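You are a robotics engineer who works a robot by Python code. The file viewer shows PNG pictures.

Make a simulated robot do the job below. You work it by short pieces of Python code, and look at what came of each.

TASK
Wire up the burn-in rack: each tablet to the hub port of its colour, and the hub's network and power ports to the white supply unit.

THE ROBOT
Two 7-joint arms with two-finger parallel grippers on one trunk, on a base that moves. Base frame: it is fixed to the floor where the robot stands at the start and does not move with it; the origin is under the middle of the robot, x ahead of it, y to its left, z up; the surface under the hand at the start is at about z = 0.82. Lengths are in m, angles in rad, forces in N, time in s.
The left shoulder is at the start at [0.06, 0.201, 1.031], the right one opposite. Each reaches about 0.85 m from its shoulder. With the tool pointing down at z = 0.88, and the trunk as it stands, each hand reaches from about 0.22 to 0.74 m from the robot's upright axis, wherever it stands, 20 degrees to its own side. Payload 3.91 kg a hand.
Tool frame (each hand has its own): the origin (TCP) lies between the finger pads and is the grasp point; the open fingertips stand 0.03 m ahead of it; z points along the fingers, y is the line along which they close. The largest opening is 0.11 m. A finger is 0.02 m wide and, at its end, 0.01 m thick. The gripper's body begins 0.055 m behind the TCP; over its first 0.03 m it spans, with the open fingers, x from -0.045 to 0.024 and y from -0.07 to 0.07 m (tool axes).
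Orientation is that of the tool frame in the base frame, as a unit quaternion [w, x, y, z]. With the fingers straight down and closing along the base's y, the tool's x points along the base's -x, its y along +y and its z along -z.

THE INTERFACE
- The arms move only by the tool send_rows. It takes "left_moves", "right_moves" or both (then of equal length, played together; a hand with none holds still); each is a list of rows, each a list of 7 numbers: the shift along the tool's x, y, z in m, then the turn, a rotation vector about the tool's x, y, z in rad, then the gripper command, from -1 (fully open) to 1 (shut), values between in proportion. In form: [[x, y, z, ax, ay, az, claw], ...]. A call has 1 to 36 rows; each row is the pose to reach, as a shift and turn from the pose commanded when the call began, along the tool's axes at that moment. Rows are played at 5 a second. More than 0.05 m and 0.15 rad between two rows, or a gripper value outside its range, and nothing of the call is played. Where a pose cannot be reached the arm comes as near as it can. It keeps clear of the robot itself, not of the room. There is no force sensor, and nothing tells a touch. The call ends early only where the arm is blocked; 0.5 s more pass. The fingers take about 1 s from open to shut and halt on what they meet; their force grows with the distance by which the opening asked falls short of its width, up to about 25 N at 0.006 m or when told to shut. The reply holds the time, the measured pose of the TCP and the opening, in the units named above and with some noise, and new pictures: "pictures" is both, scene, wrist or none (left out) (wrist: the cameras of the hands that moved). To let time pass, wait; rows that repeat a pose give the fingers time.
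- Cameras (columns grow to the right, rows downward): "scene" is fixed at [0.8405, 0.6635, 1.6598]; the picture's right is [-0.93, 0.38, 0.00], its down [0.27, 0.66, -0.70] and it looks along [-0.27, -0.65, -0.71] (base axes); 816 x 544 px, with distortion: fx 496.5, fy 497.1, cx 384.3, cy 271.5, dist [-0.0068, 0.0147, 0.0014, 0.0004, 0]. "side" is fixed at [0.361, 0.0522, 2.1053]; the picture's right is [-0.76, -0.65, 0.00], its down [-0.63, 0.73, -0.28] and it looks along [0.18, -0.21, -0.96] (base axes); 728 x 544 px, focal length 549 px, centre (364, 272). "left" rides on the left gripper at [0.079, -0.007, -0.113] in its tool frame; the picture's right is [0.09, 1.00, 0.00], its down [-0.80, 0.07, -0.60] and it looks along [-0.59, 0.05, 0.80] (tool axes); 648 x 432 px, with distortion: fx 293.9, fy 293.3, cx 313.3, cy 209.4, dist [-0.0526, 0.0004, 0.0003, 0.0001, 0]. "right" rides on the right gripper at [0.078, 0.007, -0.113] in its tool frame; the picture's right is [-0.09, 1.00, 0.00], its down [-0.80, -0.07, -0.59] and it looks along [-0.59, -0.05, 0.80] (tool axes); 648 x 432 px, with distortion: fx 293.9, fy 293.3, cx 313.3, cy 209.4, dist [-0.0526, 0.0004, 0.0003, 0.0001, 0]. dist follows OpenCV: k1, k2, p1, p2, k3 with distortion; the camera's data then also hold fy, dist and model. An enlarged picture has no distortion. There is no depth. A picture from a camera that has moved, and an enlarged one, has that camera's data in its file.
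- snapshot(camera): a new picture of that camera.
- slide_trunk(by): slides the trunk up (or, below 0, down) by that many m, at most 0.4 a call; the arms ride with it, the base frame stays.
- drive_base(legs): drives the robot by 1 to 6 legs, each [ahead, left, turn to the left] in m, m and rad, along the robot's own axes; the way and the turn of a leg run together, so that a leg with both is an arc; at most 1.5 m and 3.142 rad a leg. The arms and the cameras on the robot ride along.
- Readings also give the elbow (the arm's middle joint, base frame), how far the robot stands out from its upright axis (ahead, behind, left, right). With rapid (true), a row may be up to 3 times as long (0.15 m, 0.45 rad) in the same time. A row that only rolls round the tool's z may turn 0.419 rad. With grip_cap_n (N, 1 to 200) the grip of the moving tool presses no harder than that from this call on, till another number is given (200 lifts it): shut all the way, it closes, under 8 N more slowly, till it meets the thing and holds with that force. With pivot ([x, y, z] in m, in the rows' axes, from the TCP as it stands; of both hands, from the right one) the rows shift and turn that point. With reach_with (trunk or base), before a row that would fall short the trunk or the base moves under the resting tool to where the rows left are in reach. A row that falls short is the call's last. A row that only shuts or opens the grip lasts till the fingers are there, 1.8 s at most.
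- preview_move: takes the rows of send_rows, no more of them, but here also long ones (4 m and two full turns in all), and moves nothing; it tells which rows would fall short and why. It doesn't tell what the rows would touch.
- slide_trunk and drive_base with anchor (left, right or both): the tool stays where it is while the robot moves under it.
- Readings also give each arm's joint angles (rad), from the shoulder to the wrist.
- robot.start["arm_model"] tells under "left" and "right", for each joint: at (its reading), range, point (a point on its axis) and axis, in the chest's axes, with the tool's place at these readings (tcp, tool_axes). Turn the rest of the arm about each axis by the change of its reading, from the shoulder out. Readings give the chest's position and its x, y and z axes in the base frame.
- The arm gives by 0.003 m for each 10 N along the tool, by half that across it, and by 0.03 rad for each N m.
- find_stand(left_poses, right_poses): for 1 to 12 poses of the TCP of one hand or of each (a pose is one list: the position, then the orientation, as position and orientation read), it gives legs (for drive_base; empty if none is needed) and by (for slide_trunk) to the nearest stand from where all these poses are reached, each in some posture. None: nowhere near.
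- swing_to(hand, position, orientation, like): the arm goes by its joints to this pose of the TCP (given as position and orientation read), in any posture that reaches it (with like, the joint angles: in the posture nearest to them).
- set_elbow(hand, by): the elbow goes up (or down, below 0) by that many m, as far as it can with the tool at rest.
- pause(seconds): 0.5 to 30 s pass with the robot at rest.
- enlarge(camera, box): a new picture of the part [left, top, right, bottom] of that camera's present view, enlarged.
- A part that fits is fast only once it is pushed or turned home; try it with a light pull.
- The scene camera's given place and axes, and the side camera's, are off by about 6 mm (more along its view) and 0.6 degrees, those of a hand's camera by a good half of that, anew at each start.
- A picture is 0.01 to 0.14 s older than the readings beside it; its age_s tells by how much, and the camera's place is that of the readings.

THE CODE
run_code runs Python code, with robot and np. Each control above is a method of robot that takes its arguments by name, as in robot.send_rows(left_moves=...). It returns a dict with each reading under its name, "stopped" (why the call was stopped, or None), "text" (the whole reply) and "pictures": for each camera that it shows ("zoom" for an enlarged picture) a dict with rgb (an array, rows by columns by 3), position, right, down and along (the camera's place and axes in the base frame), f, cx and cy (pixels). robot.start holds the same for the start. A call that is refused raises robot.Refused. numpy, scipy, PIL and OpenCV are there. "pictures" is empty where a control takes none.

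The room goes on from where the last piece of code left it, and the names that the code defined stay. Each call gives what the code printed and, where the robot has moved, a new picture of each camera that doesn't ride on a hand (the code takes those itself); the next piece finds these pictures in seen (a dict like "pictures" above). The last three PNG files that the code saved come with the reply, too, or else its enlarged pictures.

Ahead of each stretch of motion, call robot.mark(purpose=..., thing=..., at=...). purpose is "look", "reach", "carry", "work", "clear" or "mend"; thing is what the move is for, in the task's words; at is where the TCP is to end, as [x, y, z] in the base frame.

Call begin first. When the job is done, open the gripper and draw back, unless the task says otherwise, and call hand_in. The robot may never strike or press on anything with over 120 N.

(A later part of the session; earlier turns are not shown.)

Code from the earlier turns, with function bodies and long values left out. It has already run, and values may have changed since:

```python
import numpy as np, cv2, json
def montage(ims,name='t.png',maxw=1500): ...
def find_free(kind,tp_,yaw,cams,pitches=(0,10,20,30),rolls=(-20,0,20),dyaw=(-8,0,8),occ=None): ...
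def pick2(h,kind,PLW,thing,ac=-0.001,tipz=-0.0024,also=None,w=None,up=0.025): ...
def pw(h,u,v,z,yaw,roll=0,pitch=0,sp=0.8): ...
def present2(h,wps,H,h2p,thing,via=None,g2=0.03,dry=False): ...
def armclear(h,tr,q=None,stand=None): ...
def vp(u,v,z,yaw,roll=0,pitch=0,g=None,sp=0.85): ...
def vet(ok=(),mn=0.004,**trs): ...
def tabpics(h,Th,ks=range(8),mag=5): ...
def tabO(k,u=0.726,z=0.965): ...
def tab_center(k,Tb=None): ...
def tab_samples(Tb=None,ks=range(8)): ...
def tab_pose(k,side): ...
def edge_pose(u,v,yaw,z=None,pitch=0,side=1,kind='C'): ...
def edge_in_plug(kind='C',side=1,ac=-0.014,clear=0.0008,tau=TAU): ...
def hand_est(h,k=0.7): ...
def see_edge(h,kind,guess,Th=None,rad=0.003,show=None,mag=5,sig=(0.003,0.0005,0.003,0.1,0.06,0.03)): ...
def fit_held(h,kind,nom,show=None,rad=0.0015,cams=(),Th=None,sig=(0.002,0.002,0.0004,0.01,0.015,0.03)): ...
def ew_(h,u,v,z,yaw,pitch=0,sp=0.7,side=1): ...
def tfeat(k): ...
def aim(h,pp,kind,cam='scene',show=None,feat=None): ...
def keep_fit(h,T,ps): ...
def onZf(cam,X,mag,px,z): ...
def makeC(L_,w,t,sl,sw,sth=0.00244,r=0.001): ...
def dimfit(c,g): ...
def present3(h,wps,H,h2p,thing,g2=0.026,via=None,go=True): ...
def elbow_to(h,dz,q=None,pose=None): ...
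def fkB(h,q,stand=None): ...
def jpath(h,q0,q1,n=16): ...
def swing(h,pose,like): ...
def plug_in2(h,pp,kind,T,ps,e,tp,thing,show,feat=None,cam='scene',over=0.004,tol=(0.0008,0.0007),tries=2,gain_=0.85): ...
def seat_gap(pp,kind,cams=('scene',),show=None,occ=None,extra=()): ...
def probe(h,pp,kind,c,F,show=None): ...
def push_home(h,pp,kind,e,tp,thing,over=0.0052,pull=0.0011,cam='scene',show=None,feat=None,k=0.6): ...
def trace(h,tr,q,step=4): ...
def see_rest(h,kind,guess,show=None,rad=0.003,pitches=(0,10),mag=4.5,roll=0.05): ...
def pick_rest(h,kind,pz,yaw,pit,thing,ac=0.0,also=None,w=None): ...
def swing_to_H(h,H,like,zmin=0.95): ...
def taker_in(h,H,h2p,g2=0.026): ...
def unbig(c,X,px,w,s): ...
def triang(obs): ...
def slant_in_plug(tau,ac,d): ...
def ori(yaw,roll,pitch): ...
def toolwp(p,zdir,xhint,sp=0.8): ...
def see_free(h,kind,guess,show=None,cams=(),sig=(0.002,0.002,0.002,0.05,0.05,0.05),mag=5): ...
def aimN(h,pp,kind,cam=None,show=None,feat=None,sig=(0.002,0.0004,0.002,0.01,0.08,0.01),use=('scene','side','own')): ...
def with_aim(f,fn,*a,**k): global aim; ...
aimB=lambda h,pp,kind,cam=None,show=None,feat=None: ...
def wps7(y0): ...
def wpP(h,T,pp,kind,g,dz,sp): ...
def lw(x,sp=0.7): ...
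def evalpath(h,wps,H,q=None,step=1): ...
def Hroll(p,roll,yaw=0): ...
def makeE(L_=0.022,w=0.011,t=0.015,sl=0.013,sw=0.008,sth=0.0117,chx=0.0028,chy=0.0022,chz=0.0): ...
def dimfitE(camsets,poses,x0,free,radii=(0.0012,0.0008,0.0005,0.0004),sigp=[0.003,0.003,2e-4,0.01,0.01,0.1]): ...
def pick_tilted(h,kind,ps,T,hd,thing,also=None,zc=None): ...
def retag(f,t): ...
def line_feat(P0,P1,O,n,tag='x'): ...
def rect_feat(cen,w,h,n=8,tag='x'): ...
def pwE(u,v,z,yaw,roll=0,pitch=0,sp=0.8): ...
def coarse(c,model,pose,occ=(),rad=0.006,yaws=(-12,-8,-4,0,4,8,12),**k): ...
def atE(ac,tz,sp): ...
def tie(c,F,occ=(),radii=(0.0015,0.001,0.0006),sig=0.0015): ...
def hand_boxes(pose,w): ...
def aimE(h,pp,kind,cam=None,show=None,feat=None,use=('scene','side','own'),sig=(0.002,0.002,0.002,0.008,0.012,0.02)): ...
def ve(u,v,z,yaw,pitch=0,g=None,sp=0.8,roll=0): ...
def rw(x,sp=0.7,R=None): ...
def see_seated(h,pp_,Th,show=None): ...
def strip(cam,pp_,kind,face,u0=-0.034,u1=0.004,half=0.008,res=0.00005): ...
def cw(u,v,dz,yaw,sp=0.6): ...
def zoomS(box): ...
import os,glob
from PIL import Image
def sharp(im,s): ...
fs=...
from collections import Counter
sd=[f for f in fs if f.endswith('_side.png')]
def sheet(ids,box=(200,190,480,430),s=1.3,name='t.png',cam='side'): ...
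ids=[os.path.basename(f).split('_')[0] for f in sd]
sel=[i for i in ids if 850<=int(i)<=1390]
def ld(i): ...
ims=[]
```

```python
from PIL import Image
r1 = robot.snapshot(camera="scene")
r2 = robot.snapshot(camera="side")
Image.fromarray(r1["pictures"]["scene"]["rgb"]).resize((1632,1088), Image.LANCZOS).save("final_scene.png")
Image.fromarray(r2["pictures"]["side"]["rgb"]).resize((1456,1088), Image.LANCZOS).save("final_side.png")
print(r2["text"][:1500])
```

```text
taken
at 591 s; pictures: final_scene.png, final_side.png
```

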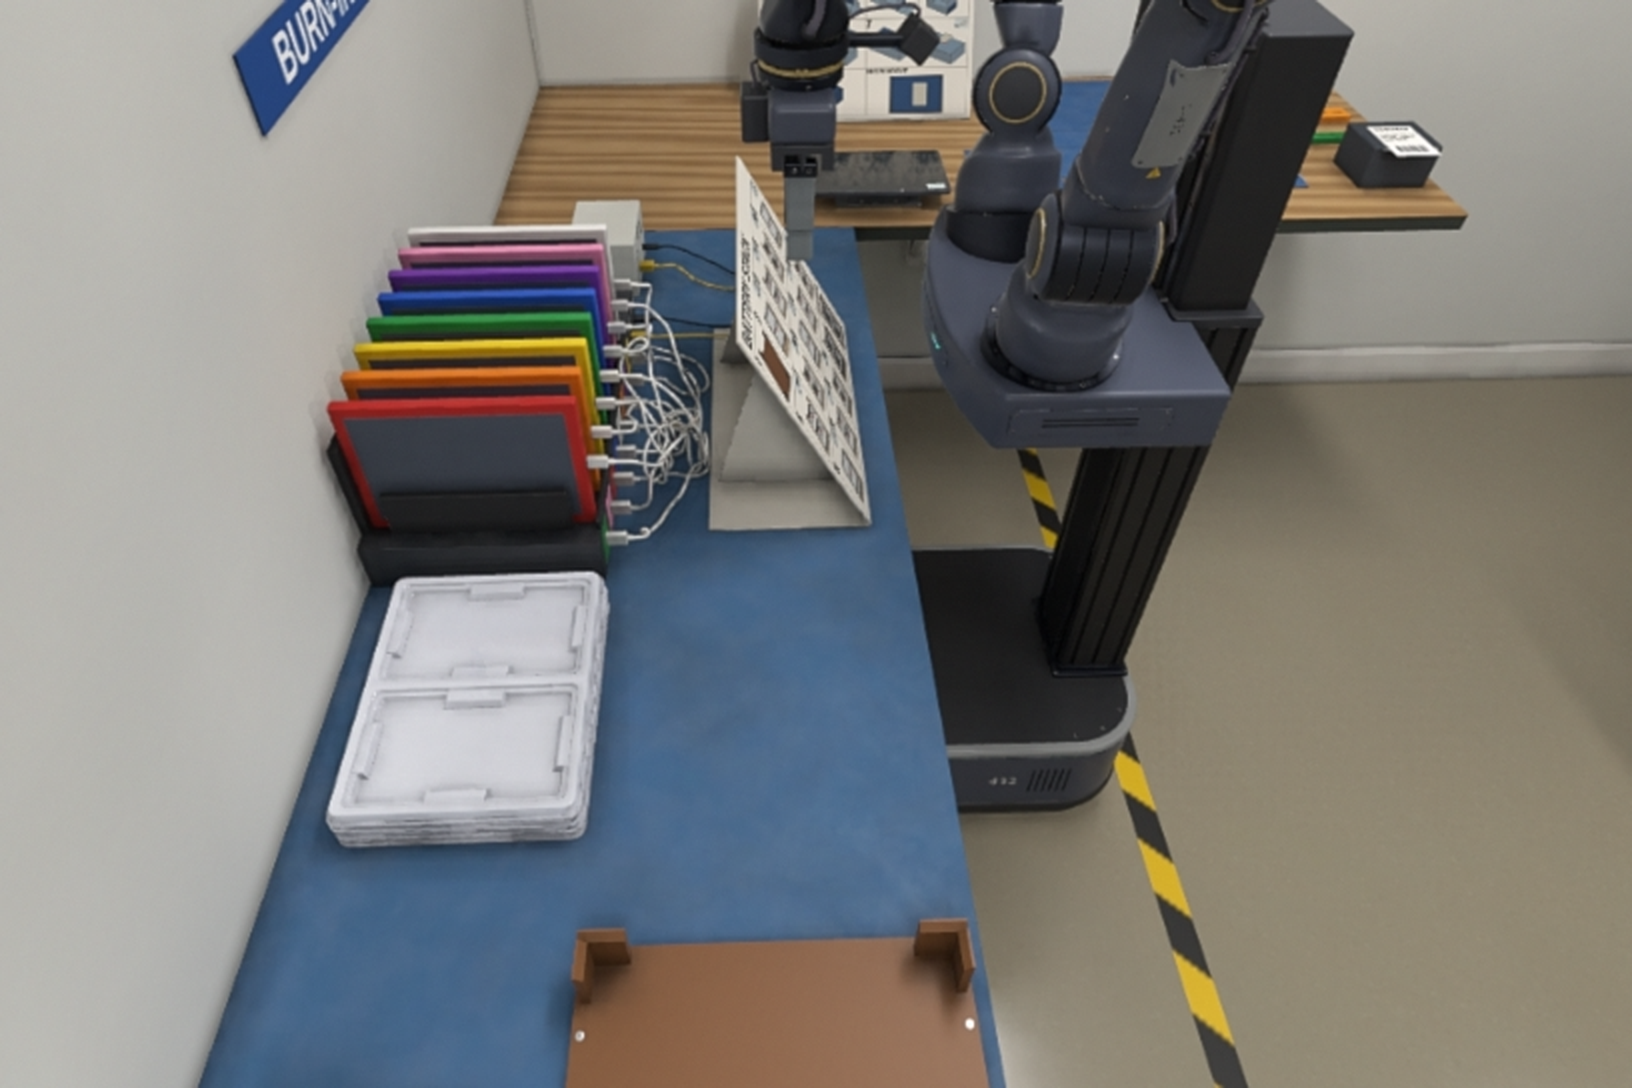

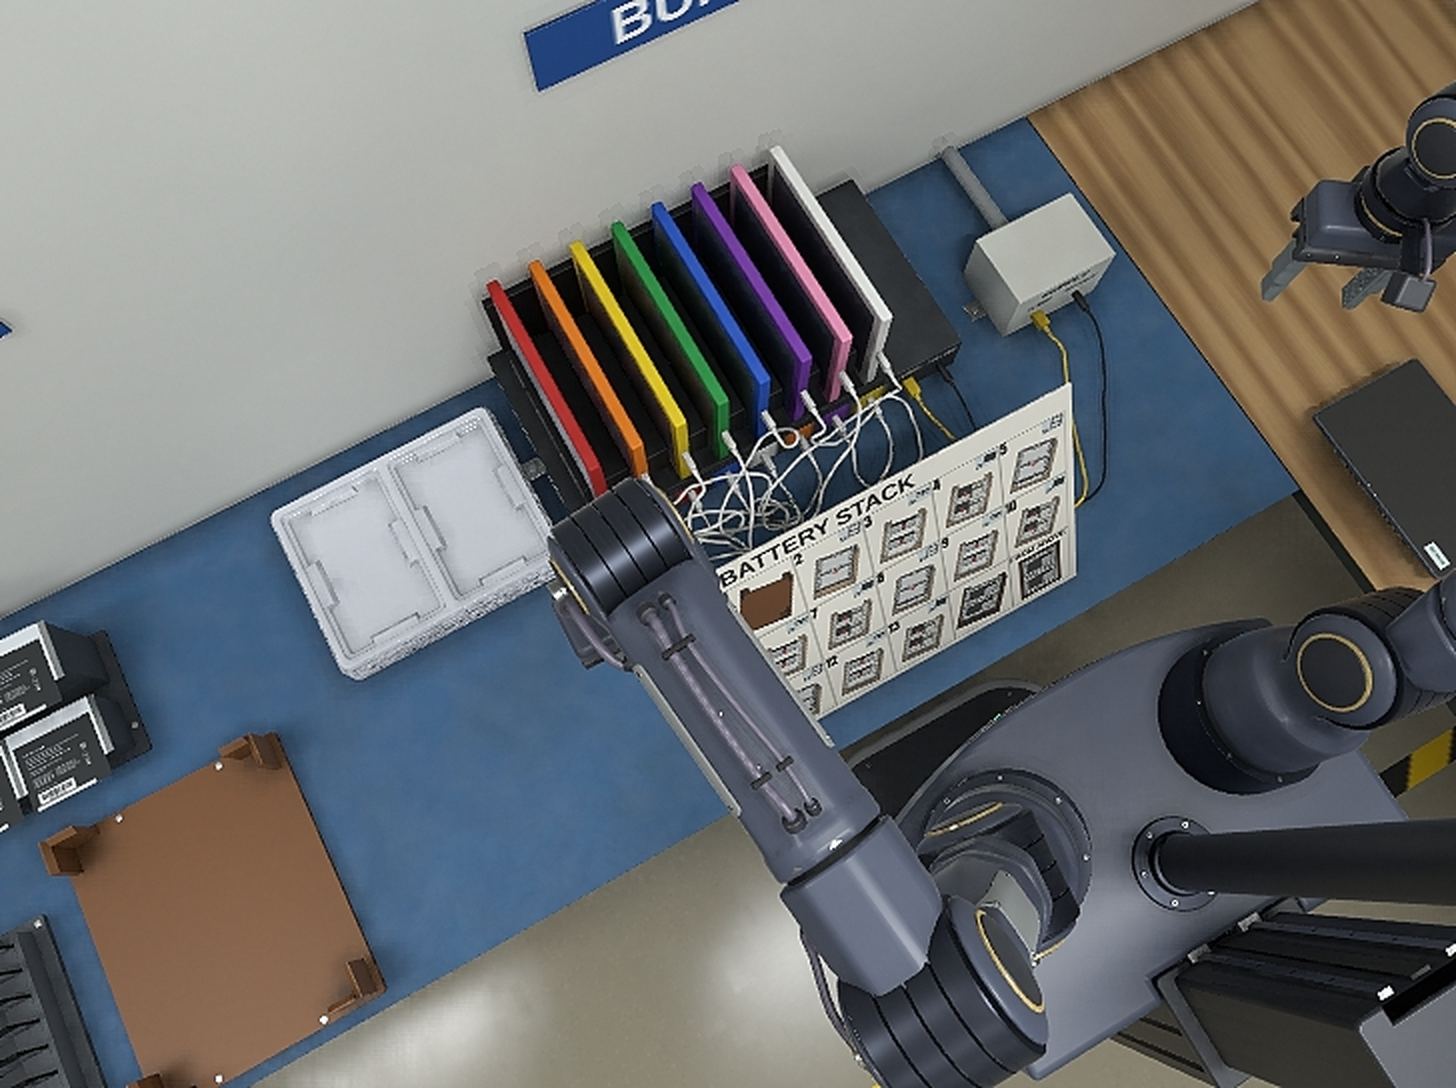

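Request:
hand_in()

```text
Handed in.
```

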